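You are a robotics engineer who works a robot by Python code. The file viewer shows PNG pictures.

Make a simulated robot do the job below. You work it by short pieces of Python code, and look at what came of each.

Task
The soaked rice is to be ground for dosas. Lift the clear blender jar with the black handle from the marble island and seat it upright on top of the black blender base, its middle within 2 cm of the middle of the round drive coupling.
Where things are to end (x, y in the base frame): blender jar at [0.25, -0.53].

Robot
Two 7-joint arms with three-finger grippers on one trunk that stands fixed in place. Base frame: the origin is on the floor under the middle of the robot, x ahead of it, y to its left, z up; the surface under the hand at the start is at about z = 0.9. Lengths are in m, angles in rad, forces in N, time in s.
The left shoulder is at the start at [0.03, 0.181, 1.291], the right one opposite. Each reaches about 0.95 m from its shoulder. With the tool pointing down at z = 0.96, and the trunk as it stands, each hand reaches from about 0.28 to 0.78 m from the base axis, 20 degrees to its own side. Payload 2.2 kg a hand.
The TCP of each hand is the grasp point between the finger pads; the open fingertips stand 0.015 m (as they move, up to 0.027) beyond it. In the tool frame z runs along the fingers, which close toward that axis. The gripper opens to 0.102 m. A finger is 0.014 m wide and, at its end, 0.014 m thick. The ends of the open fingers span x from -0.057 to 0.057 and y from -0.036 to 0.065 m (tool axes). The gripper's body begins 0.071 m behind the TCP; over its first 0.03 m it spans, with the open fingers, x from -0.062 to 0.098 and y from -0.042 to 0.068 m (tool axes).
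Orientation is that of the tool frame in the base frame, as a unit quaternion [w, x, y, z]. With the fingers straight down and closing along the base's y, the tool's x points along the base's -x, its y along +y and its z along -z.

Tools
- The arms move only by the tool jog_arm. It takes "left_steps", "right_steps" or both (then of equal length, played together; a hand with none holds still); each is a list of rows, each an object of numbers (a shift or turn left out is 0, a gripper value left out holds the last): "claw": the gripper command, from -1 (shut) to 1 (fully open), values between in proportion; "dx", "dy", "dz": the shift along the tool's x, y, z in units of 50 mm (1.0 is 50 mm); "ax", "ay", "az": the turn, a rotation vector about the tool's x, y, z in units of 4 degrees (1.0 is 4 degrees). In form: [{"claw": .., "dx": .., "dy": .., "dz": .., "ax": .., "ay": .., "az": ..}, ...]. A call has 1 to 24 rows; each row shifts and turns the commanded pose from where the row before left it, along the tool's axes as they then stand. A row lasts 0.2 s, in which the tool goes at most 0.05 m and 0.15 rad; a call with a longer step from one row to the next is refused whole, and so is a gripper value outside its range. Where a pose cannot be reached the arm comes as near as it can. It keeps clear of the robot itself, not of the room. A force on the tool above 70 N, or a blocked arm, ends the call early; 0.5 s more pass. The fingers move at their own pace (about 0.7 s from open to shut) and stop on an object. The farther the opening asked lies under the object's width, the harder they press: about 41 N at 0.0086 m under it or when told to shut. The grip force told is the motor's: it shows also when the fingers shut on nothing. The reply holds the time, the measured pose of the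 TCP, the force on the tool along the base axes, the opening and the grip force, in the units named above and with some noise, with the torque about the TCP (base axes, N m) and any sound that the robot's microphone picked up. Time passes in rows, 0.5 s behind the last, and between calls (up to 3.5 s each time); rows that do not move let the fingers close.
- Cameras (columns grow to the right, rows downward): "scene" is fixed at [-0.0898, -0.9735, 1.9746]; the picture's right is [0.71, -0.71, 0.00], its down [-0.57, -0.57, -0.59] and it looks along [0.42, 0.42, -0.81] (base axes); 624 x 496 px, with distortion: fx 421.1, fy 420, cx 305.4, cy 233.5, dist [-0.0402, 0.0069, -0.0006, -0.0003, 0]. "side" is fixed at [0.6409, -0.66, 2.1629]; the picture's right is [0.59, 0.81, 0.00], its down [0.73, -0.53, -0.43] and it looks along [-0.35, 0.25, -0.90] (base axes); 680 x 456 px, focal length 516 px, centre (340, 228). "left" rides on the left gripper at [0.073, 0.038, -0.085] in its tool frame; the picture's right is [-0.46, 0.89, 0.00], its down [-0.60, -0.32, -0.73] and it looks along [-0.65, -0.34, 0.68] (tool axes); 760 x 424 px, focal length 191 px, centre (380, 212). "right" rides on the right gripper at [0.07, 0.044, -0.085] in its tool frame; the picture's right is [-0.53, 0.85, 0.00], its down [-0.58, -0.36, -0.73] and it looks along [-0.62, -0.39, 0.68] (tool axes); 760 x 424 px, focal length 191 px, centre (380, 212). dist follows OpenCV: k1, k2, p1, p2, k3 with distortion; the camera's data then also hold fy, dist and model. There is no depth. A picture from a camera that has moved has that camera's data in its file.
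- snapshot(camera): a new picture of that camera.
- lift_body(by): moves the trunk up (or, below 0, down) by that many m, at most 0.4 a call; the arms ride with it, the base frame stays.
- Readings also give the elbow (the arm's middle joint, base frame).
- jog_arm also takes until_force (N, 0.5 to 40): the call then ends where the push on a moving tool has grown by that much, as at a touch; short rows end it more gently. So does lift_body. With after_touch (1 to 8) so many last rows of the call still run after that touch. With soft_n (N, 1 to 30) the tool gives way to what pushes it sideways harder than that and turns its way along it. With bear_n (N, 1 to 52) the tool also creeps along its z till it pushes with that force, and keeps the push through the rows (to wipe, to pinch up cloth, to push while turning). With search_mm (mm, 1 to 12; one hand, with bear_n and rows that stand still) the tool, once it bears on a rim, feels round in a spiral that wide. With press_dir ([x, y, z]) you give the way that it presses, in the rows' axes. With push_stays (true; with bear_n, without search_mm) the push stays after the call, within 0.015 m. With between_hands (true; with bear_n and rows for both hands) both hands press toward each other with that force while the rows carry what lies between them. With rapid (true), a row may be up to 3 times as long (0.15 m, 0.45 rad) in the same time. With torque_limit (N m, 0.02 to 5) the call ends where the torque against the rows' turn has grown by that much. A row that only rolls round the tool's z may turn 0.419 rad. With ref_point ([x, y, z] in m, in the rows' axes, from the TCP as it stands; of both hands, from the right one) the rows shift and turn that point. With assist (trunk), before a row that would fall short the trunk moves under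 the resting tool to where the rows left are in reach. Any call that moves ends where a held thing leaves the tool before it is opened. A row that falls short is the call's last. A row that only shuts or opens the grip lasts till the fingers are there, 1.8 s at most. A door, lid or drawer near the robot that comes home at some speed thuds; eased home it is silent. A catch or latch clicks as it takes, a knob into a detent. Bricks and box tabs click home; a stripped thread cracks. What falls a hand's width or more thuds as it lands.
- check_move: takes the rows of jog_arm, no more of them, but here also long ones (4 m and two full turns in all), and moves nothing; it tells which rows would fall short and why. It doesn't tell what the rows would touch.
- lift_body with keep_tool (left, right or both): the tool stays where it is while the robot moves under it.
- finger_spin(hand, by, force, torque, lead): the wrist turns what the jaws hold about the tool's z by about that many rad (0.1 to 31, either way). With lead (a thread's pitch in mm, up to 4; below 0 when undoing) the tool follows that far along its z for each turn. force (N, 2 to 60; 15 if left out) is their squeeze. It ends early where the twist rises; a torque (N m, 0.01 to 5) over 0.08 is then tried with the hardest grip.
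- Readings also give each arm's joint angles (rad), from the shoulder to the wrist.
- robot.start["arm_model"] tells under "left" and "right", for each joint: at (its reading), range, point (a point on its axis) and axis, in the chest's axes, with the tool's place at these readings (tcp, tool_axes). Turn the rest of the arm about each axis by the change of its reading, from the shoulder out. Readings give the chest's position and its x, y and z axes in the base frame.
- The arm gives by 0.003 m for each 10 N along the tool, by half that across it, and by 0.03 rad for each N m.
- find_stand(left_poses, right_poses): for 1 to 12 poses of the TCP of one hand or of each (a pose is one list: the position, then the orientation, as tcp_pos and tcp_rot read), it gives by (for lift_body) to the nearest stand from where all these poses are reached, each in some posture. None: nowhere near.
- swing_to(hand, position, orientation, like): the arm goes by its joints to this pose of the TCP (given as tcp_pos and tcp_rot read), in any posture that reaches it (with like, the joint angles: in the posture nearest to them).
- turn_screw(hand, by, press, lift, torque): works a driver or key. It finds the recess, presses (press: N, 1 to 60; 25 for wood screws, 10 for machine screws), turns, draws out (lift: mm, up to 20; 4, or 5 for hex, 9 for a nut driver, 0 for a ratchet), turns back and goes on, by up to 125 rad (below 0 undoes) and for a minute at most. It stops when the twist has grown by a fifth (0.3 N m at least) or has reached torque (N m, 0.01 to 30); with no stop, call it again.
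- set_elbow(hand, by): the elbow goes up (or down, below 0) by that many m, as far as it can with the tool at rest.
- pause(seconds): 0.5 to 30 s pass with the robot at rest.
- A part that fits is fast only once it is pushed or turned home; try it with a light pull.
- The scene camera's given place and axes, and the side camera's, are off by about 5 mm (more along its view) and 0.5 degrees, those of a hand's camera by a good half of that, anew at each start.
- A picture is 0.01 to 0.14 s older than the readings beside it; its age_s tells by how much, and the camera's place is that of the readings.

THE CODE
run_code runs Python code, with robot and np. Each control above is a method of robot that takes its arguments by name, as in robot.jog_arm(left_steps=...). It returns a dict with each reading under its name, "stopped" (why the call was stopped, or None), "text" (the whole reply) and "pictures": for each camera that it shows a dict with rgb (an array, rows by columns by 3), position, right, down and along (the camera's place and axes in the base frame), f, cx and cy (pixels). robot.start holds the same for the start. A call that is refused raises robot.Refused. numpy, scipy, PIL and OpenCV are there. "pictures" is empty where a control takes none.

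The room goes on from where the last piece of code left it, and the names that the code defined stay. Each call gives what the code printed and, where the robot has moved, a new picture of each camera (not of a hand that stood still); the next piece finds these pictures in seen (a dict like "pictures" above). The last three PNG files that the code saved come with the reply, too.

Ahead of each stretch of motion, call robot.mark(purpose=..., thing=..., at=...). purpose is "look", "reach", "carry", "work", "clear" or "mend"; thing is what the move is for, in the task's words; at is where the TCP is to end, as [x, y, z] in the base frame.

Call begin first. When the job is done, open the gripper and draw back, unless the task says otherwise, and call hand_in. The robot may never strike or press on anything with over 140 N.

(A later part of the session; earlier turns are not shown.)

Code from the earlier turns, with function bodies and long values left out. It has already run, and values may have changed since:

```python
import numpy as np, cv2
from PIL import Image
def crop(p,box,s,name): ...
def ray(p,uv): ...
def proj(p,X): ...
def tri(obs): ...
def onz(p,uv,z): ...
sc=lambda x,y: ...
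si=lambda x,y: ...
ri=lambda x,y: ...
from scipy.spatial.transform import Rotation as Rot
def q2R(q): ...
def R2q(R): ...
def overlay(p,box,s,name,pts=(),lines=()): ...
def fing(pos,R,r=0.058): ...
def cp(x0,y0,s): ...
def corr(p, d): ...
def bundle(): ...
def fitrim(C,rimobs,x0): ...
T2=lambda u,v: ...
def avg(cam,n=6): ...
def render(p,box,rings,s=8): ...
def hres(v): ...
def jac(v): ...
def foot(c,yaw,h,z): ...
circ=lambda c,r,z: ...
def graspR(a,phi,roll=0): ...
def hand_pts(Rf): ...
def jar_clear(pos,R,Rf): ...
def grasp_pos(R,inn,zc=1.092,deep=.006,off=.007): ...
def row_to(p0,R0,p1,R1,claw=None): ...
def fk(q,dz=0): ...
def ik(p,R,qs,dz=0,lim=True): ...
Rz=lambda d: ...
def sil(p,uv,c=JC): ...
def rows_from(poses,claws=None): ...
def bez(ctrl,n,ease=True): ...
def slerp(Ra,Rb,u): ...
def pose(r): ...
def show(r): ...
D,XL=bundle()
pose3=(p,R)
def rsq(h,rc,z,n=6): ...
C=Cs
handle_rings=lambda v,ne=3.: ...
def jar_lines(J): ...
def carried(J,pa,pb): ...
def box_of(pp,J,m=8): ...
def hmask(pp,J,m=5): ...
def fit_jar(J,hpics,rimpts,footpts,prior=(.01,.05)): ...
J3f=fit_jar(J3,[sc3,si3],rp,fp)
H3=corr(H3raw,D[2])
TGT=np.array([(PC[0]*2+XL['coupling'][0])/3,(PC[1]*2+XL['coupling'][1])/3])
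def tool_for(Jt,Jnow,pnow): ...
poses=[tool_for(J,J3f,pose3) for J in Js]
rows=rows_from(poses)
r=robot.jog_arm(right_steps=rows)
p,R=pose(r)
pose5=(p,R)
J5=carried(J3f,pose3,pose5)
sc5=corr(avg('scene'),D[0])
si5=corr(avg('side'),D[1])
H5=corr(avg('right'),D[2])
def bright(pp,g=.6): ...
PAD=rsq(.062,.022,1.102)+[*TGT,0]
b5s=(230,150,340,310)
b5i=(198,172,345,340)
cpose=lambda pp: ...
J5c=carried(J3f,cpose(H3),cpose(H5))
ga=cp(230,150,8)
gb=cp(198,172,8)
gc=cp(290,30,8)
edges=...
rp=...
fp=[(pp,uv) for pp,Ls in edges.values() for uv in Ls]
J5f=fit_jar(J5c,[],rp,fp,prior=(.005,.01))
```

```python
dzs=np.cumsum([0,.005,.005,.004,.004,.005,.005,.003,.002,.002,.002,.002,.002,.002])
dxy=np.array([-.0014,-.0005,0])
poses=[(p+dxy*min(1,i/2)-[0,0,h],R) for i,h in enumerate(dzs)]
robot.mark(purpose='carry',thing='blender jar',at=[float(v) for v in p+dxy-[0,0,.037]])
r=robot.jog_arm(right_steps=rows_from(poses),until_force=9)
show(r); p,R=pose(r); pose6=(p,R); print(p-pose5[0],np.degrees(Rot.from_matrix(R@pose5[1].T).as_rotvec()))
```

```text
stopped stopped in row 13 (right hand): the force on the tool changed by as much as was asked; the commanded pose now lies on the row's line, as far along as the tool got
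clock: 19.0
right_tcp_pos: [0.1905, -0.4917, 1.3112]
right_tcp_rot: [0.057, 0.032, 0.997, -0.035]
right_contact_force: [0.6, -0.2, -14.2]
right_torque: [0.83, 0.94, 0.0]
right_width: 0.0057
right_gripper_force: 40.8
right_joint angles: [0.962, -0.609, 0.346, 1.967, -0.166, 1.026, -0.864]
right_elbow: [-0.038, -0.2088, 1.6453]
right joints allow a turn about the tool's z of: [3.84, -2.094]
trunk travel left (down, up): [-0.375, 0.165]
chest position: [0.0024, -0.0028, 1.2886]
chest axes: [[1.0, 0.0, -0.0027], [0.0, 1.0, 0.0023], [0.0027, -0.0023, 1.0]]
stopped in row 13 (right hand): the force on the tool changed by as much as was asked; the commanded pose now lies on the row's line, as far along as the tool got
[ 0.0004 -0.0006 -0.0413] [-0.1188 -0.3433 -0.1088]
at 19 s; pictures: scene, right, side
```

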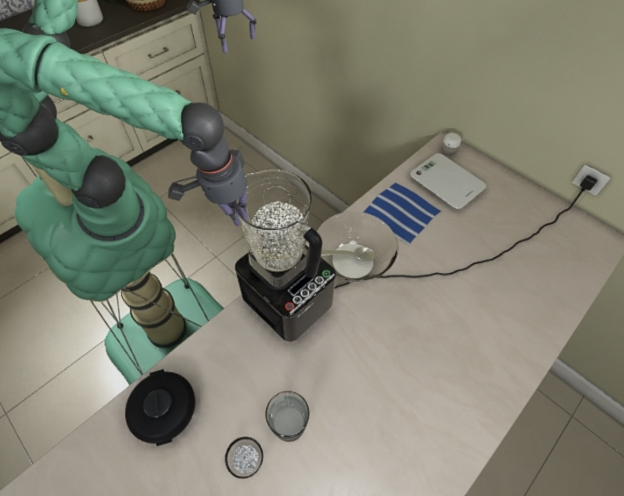

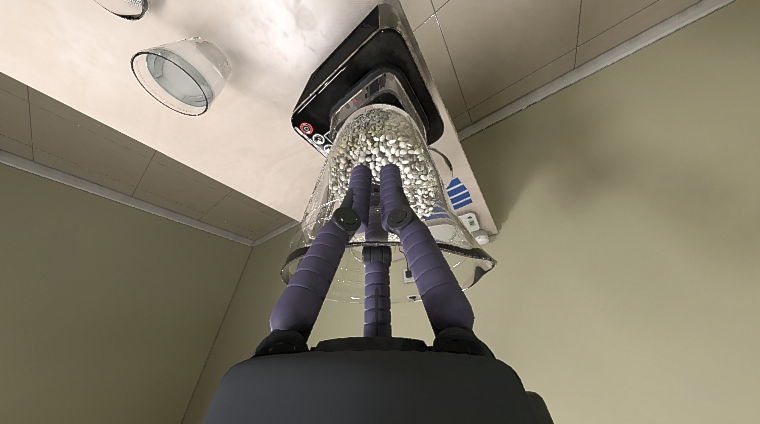

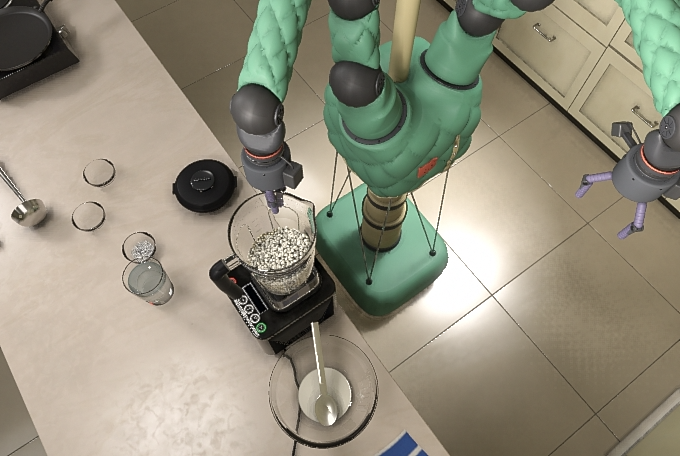

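```python
sc6=corr(avg('scene'),D[0]);si6=corr(avg('side'),D[1]);H6=corr(avg('right'),D[2])
J6=carried(J5f,cpose(H5),cpose(H6));print(J6[0],np.degrees(Rot.from_matrix(J6[1]).as_rotvec()))
PAD=rsq(.064,.022,1.098)+[*TGT,0]
overlay(bright(sc6),(230,160,340,320),8,'a.png',[],jar_lines(J6)+[PAD]);overlay(bright(si6),(198,182,345,345),8,'b.png',[],jar_lines(J6)+[PAD])
overlay(bright(H6),(285,20,455,160),8,'c.png',[XL['red'],XL['b1']],jar_lines(J6)+[PAD])
```

```text
[ 0.2553 -0.5328  1.0984] [ 0.0885 -0.3268 -0.1216]
at 19 s; pictures: a.png, b.png, c.png
```

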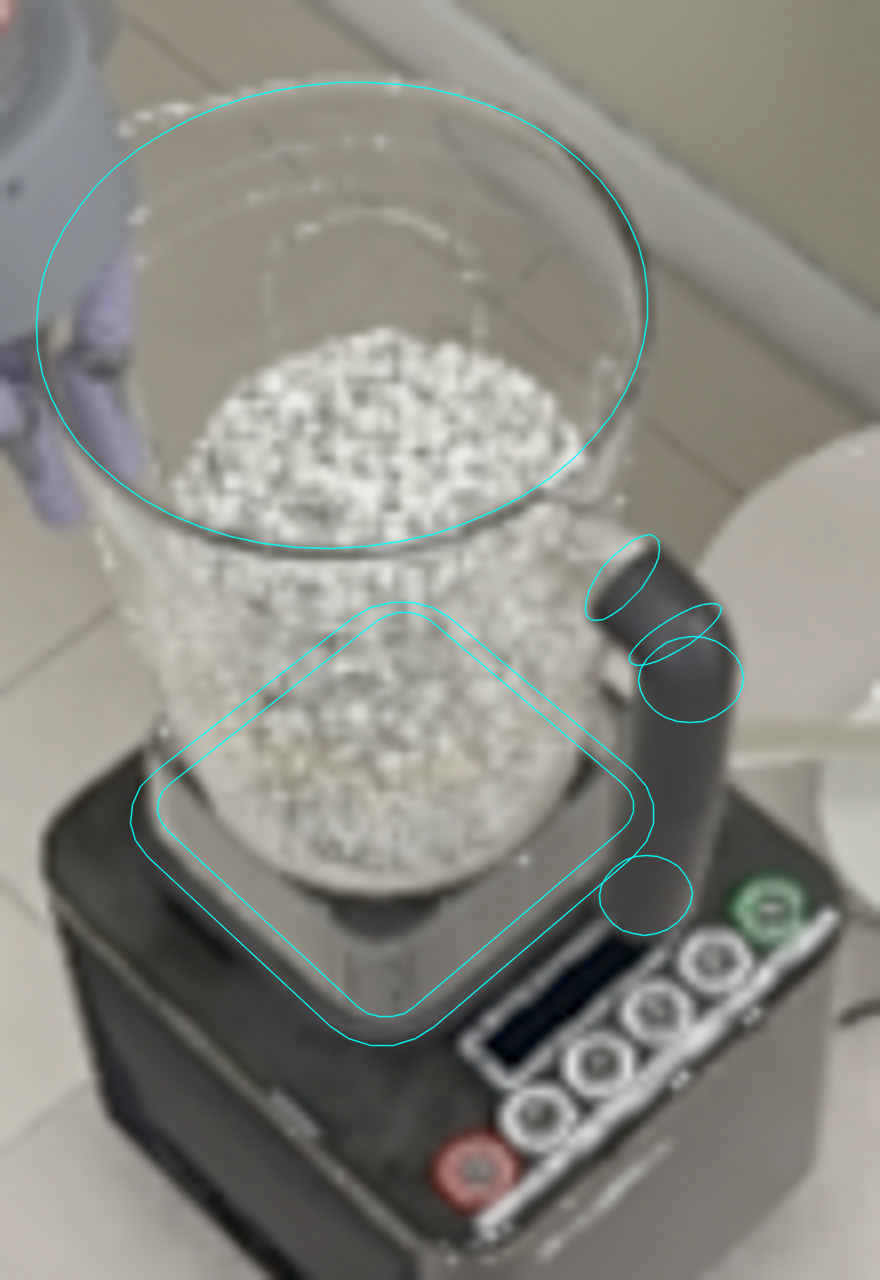

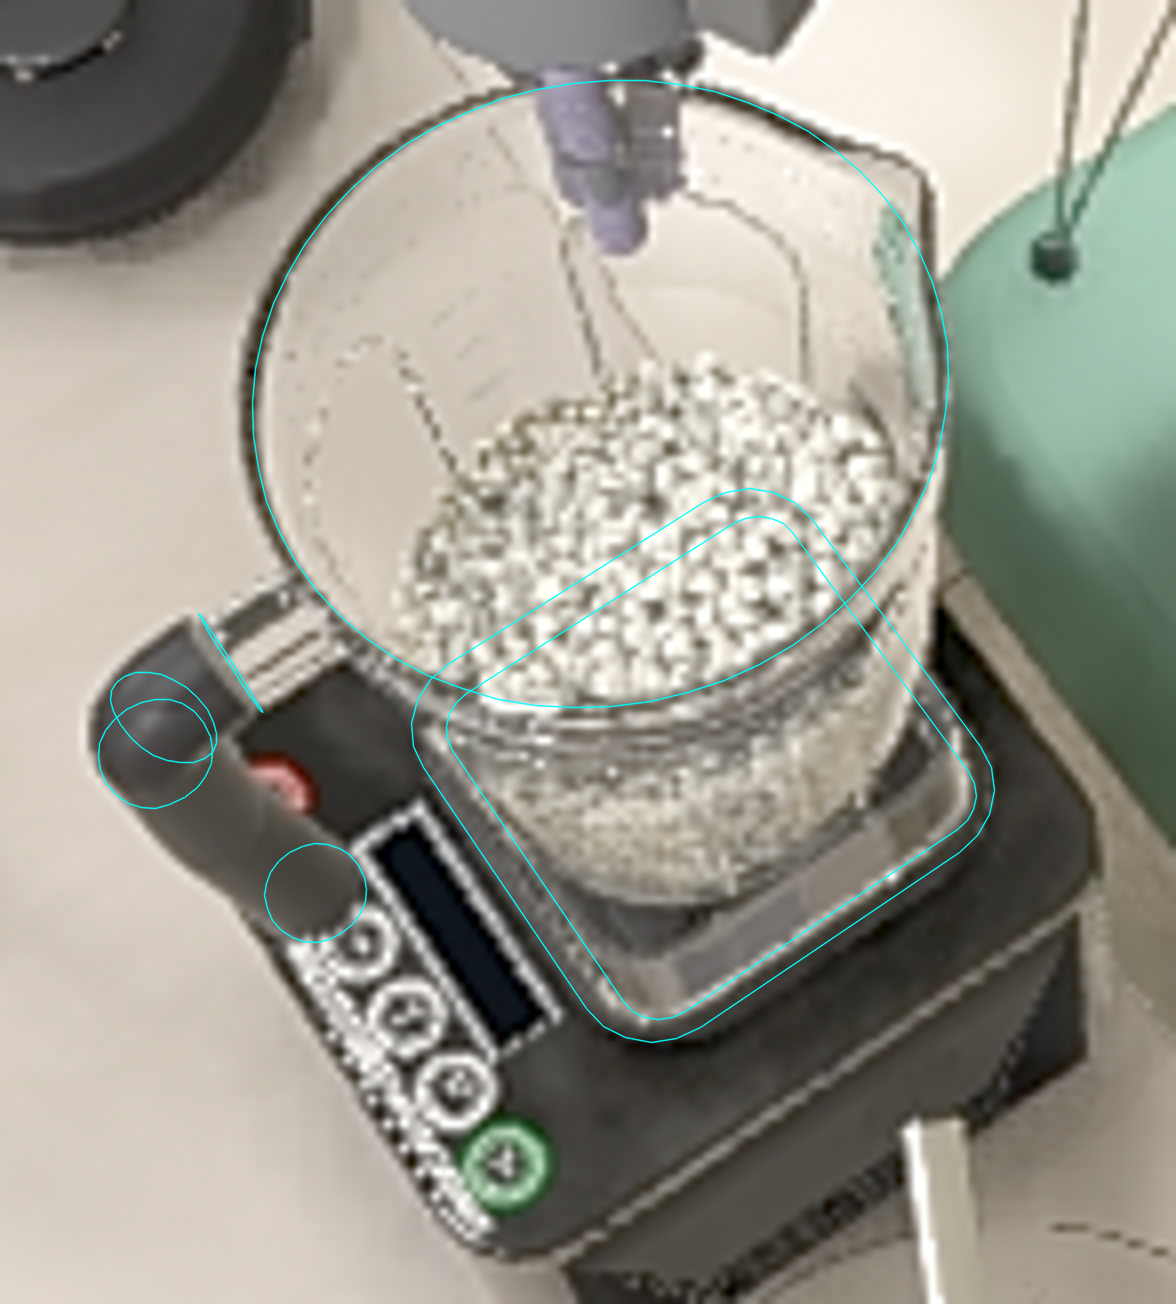

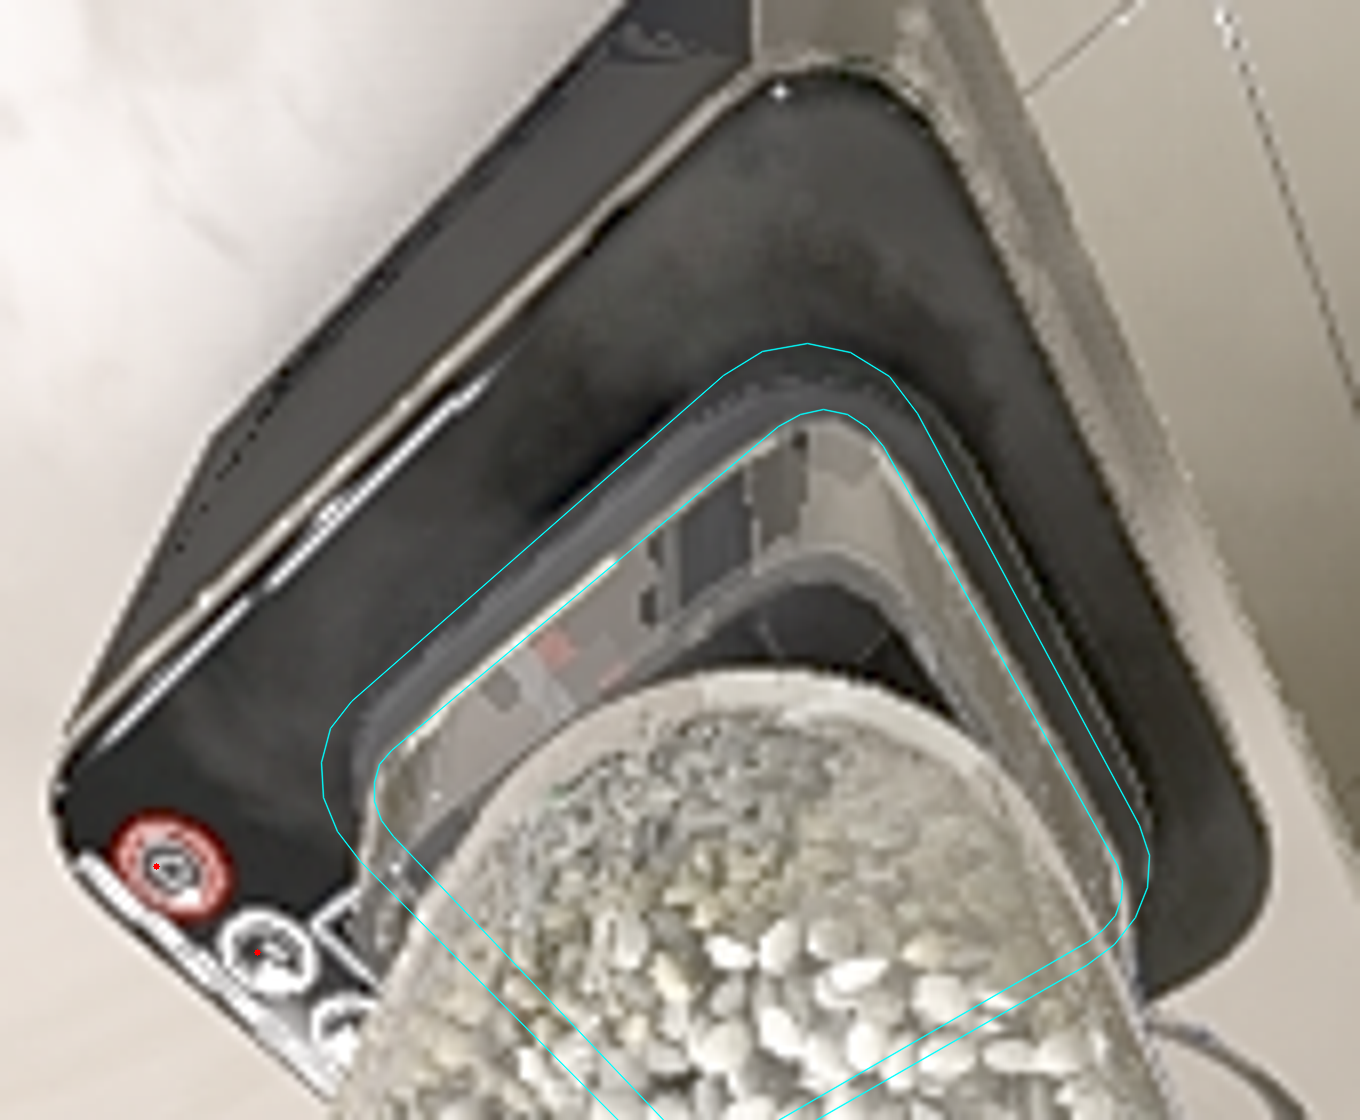

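```python
pd=p-[0,0,.0025]
robot.mark(purpose='carry',thing='blender jar',at=[float(v) for v in pd])
r=robot.jog_arm(right_steps=rows_from([(p,R),(pd,R)]))
print(r['stopped'],r['right_contact_force'],r['right_torque'],r['right_tcp_pos'])
assert r['stopped'] is None and r['right_contact_force'][2]>-14
p,R=pose(r)
pend=p+[-.075,0.0,.135]
X,u=bez([p,p-.10*R[:,2],p-.135*R[:,2],pend],8)
rows=[{'claw':0.}]+rows_from([(x,R) for x in X],[0,0,.2,.5,.8,1,1,1])
print(robot.check_move(right_steps=rows)['text'])
robot.mark(purpose='clear',thing='blender jar',at=[float(v) for v in pend])
r=robot.jog_arm(right_steps=rows);show(r)
```

```text
None [-0.3, -0.1, -7.5] [0.91, 1.17, -0.02] [0.1911, -0.4937, 1.3131]
every row is in reach
stopped None
clock: 24.0
right_tcp_pos: [0.1167, -0.4914, 1.4443]
right_tcp_rot: [0.055, 0.031, 0.997, -0.037]
right_contact_force: [0.5, -0.1, 0.5]
right_torque: [0.02, 0.01, 0.01]
right_width: 0.0997
right_gripper_force: 0.0
right_joint angles: [1.183, -0.663, 0.166, 1.803, -0.056, 1.396, -1.141]
right_elbow: [-0.0346, -0.146, 1.6544]
right joints allow a turn about the tool's z of: [4.014, -1.745]
trunk travel left (down, up): [-0.375, 0.165]
chest position: [0.0025, -0.0014, 1.2895]
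chest axes: [[1.0, 0.0, -0.002], [0.0, 1.0, 0.001], [0.002, -0.001, 1.0]]
at 24 s; pictures: scene, right, side
```

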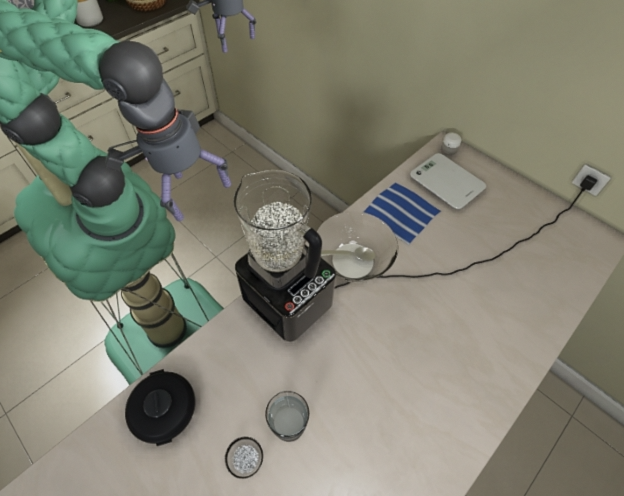

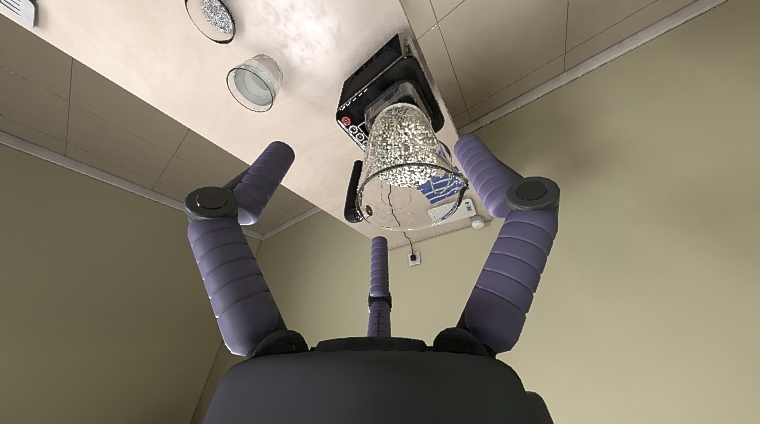

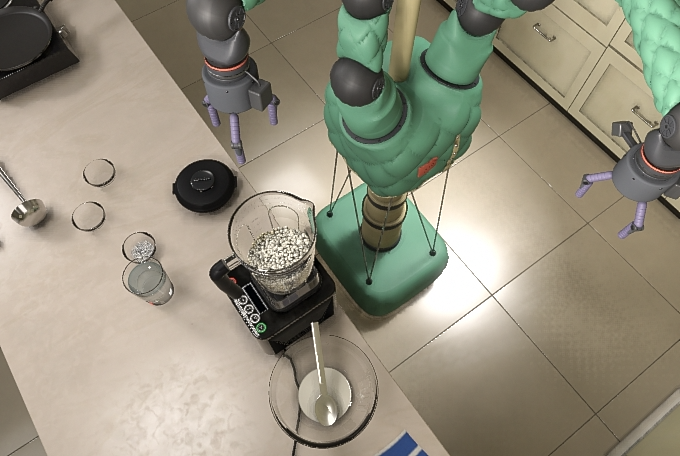

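```python
sc7=corr(avg('scene'),D[0]);si7=corr(avg('side'),D[1])
Jid=(np.array([XL['coupling'][0],XL['coupling'][1],1.098]),np.eye(3))
overlay(bright(sc7),(225,160,340,320),7,'a.png',[],jar_lines(Jid));overlay(bright(si7),(198,182,345,345),7,'b.png',[],jar_lines(Jid))
ds=[np.clip(np.abs(a['rgb'].astype(int)-b['rgb'].astype(int)).max(2)*3,0,255).astype(np.uint8)[:456] for a,b in((sc7,C['scene']),(si7,C['side']))]
Image.fromarray(np.hstack(ds)).save('c.png')
```

```text
at 24 s; pictures: a.png, b.png, c.png
```

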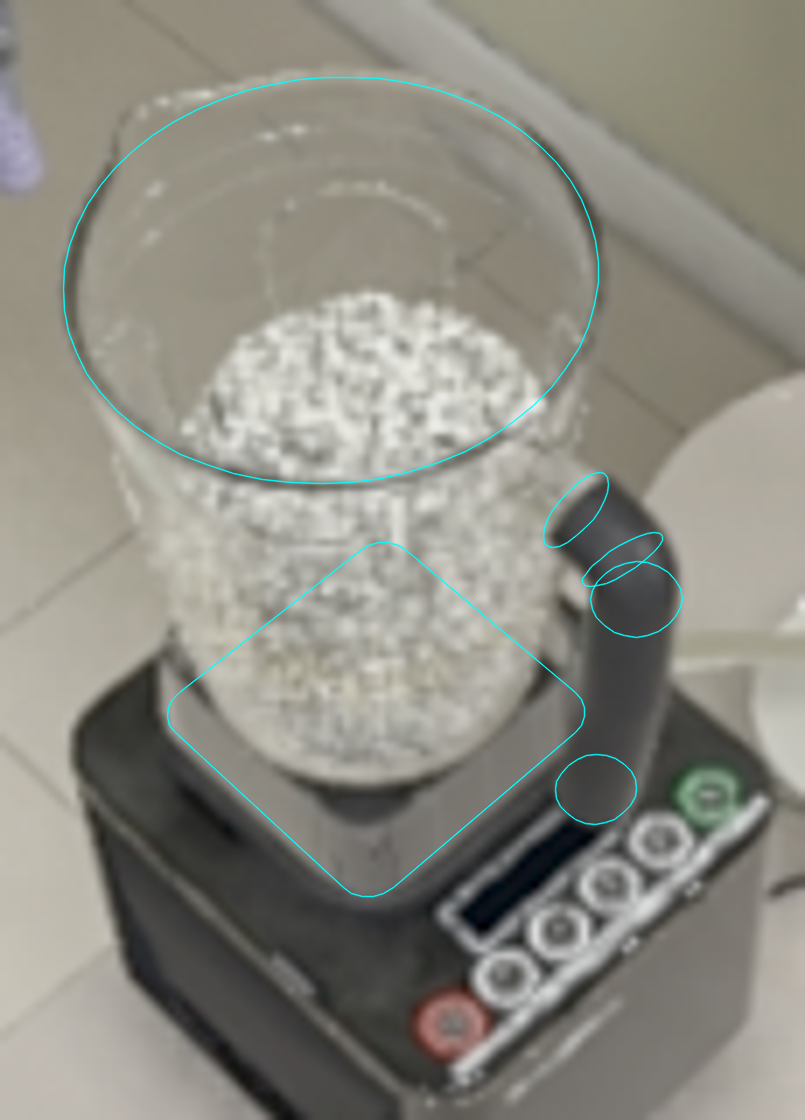

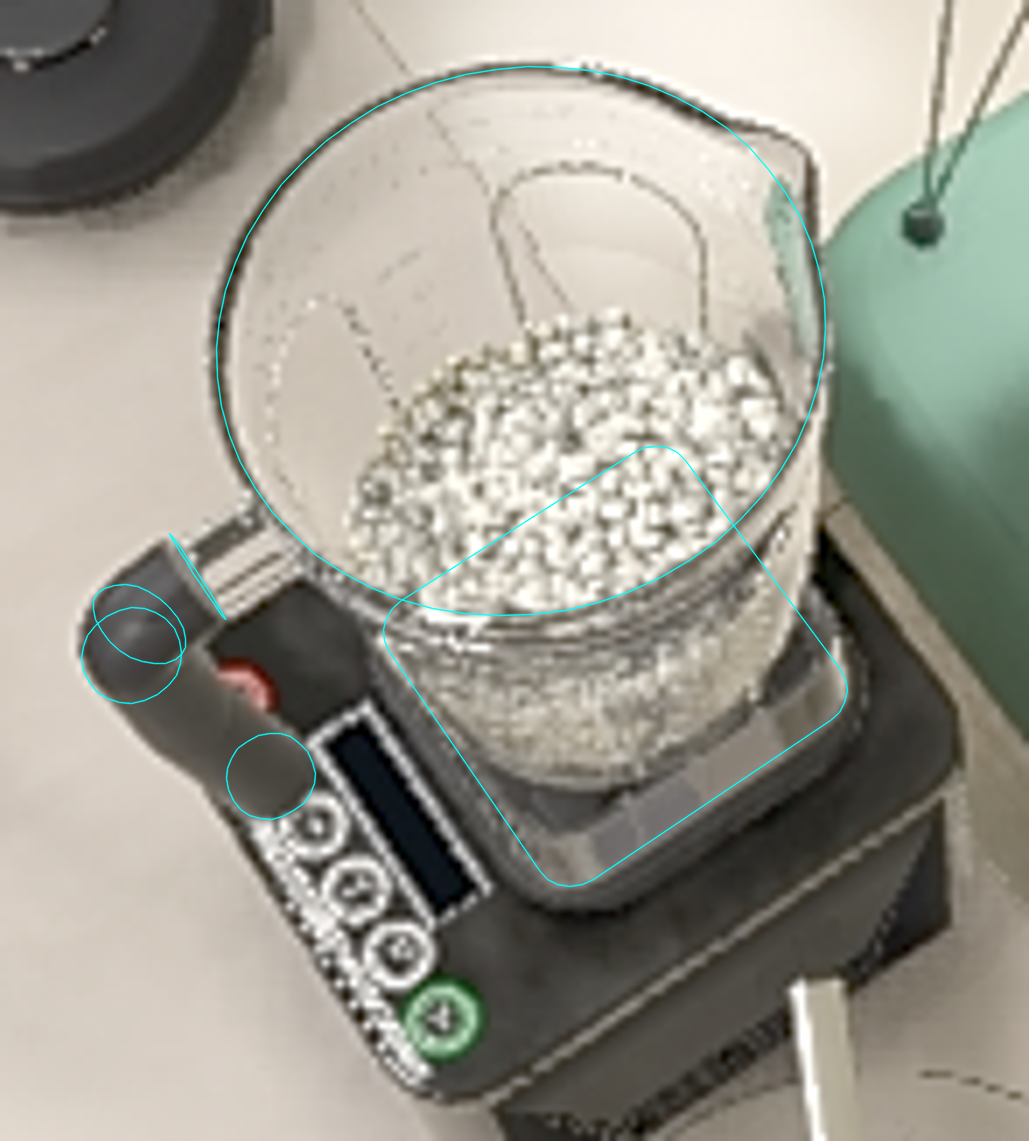

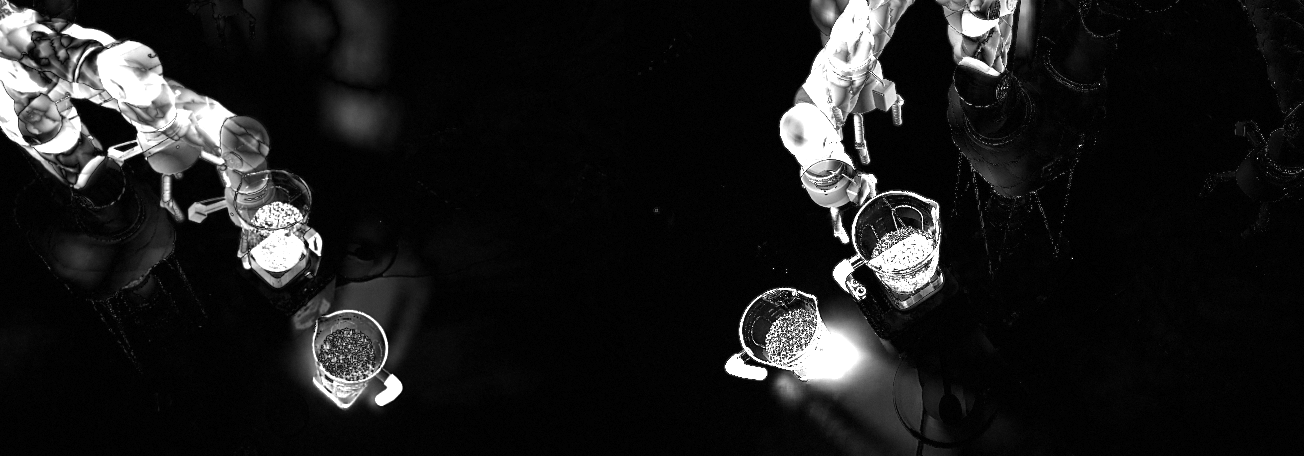

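Request:
hand_in()

```text
Handed in.
```

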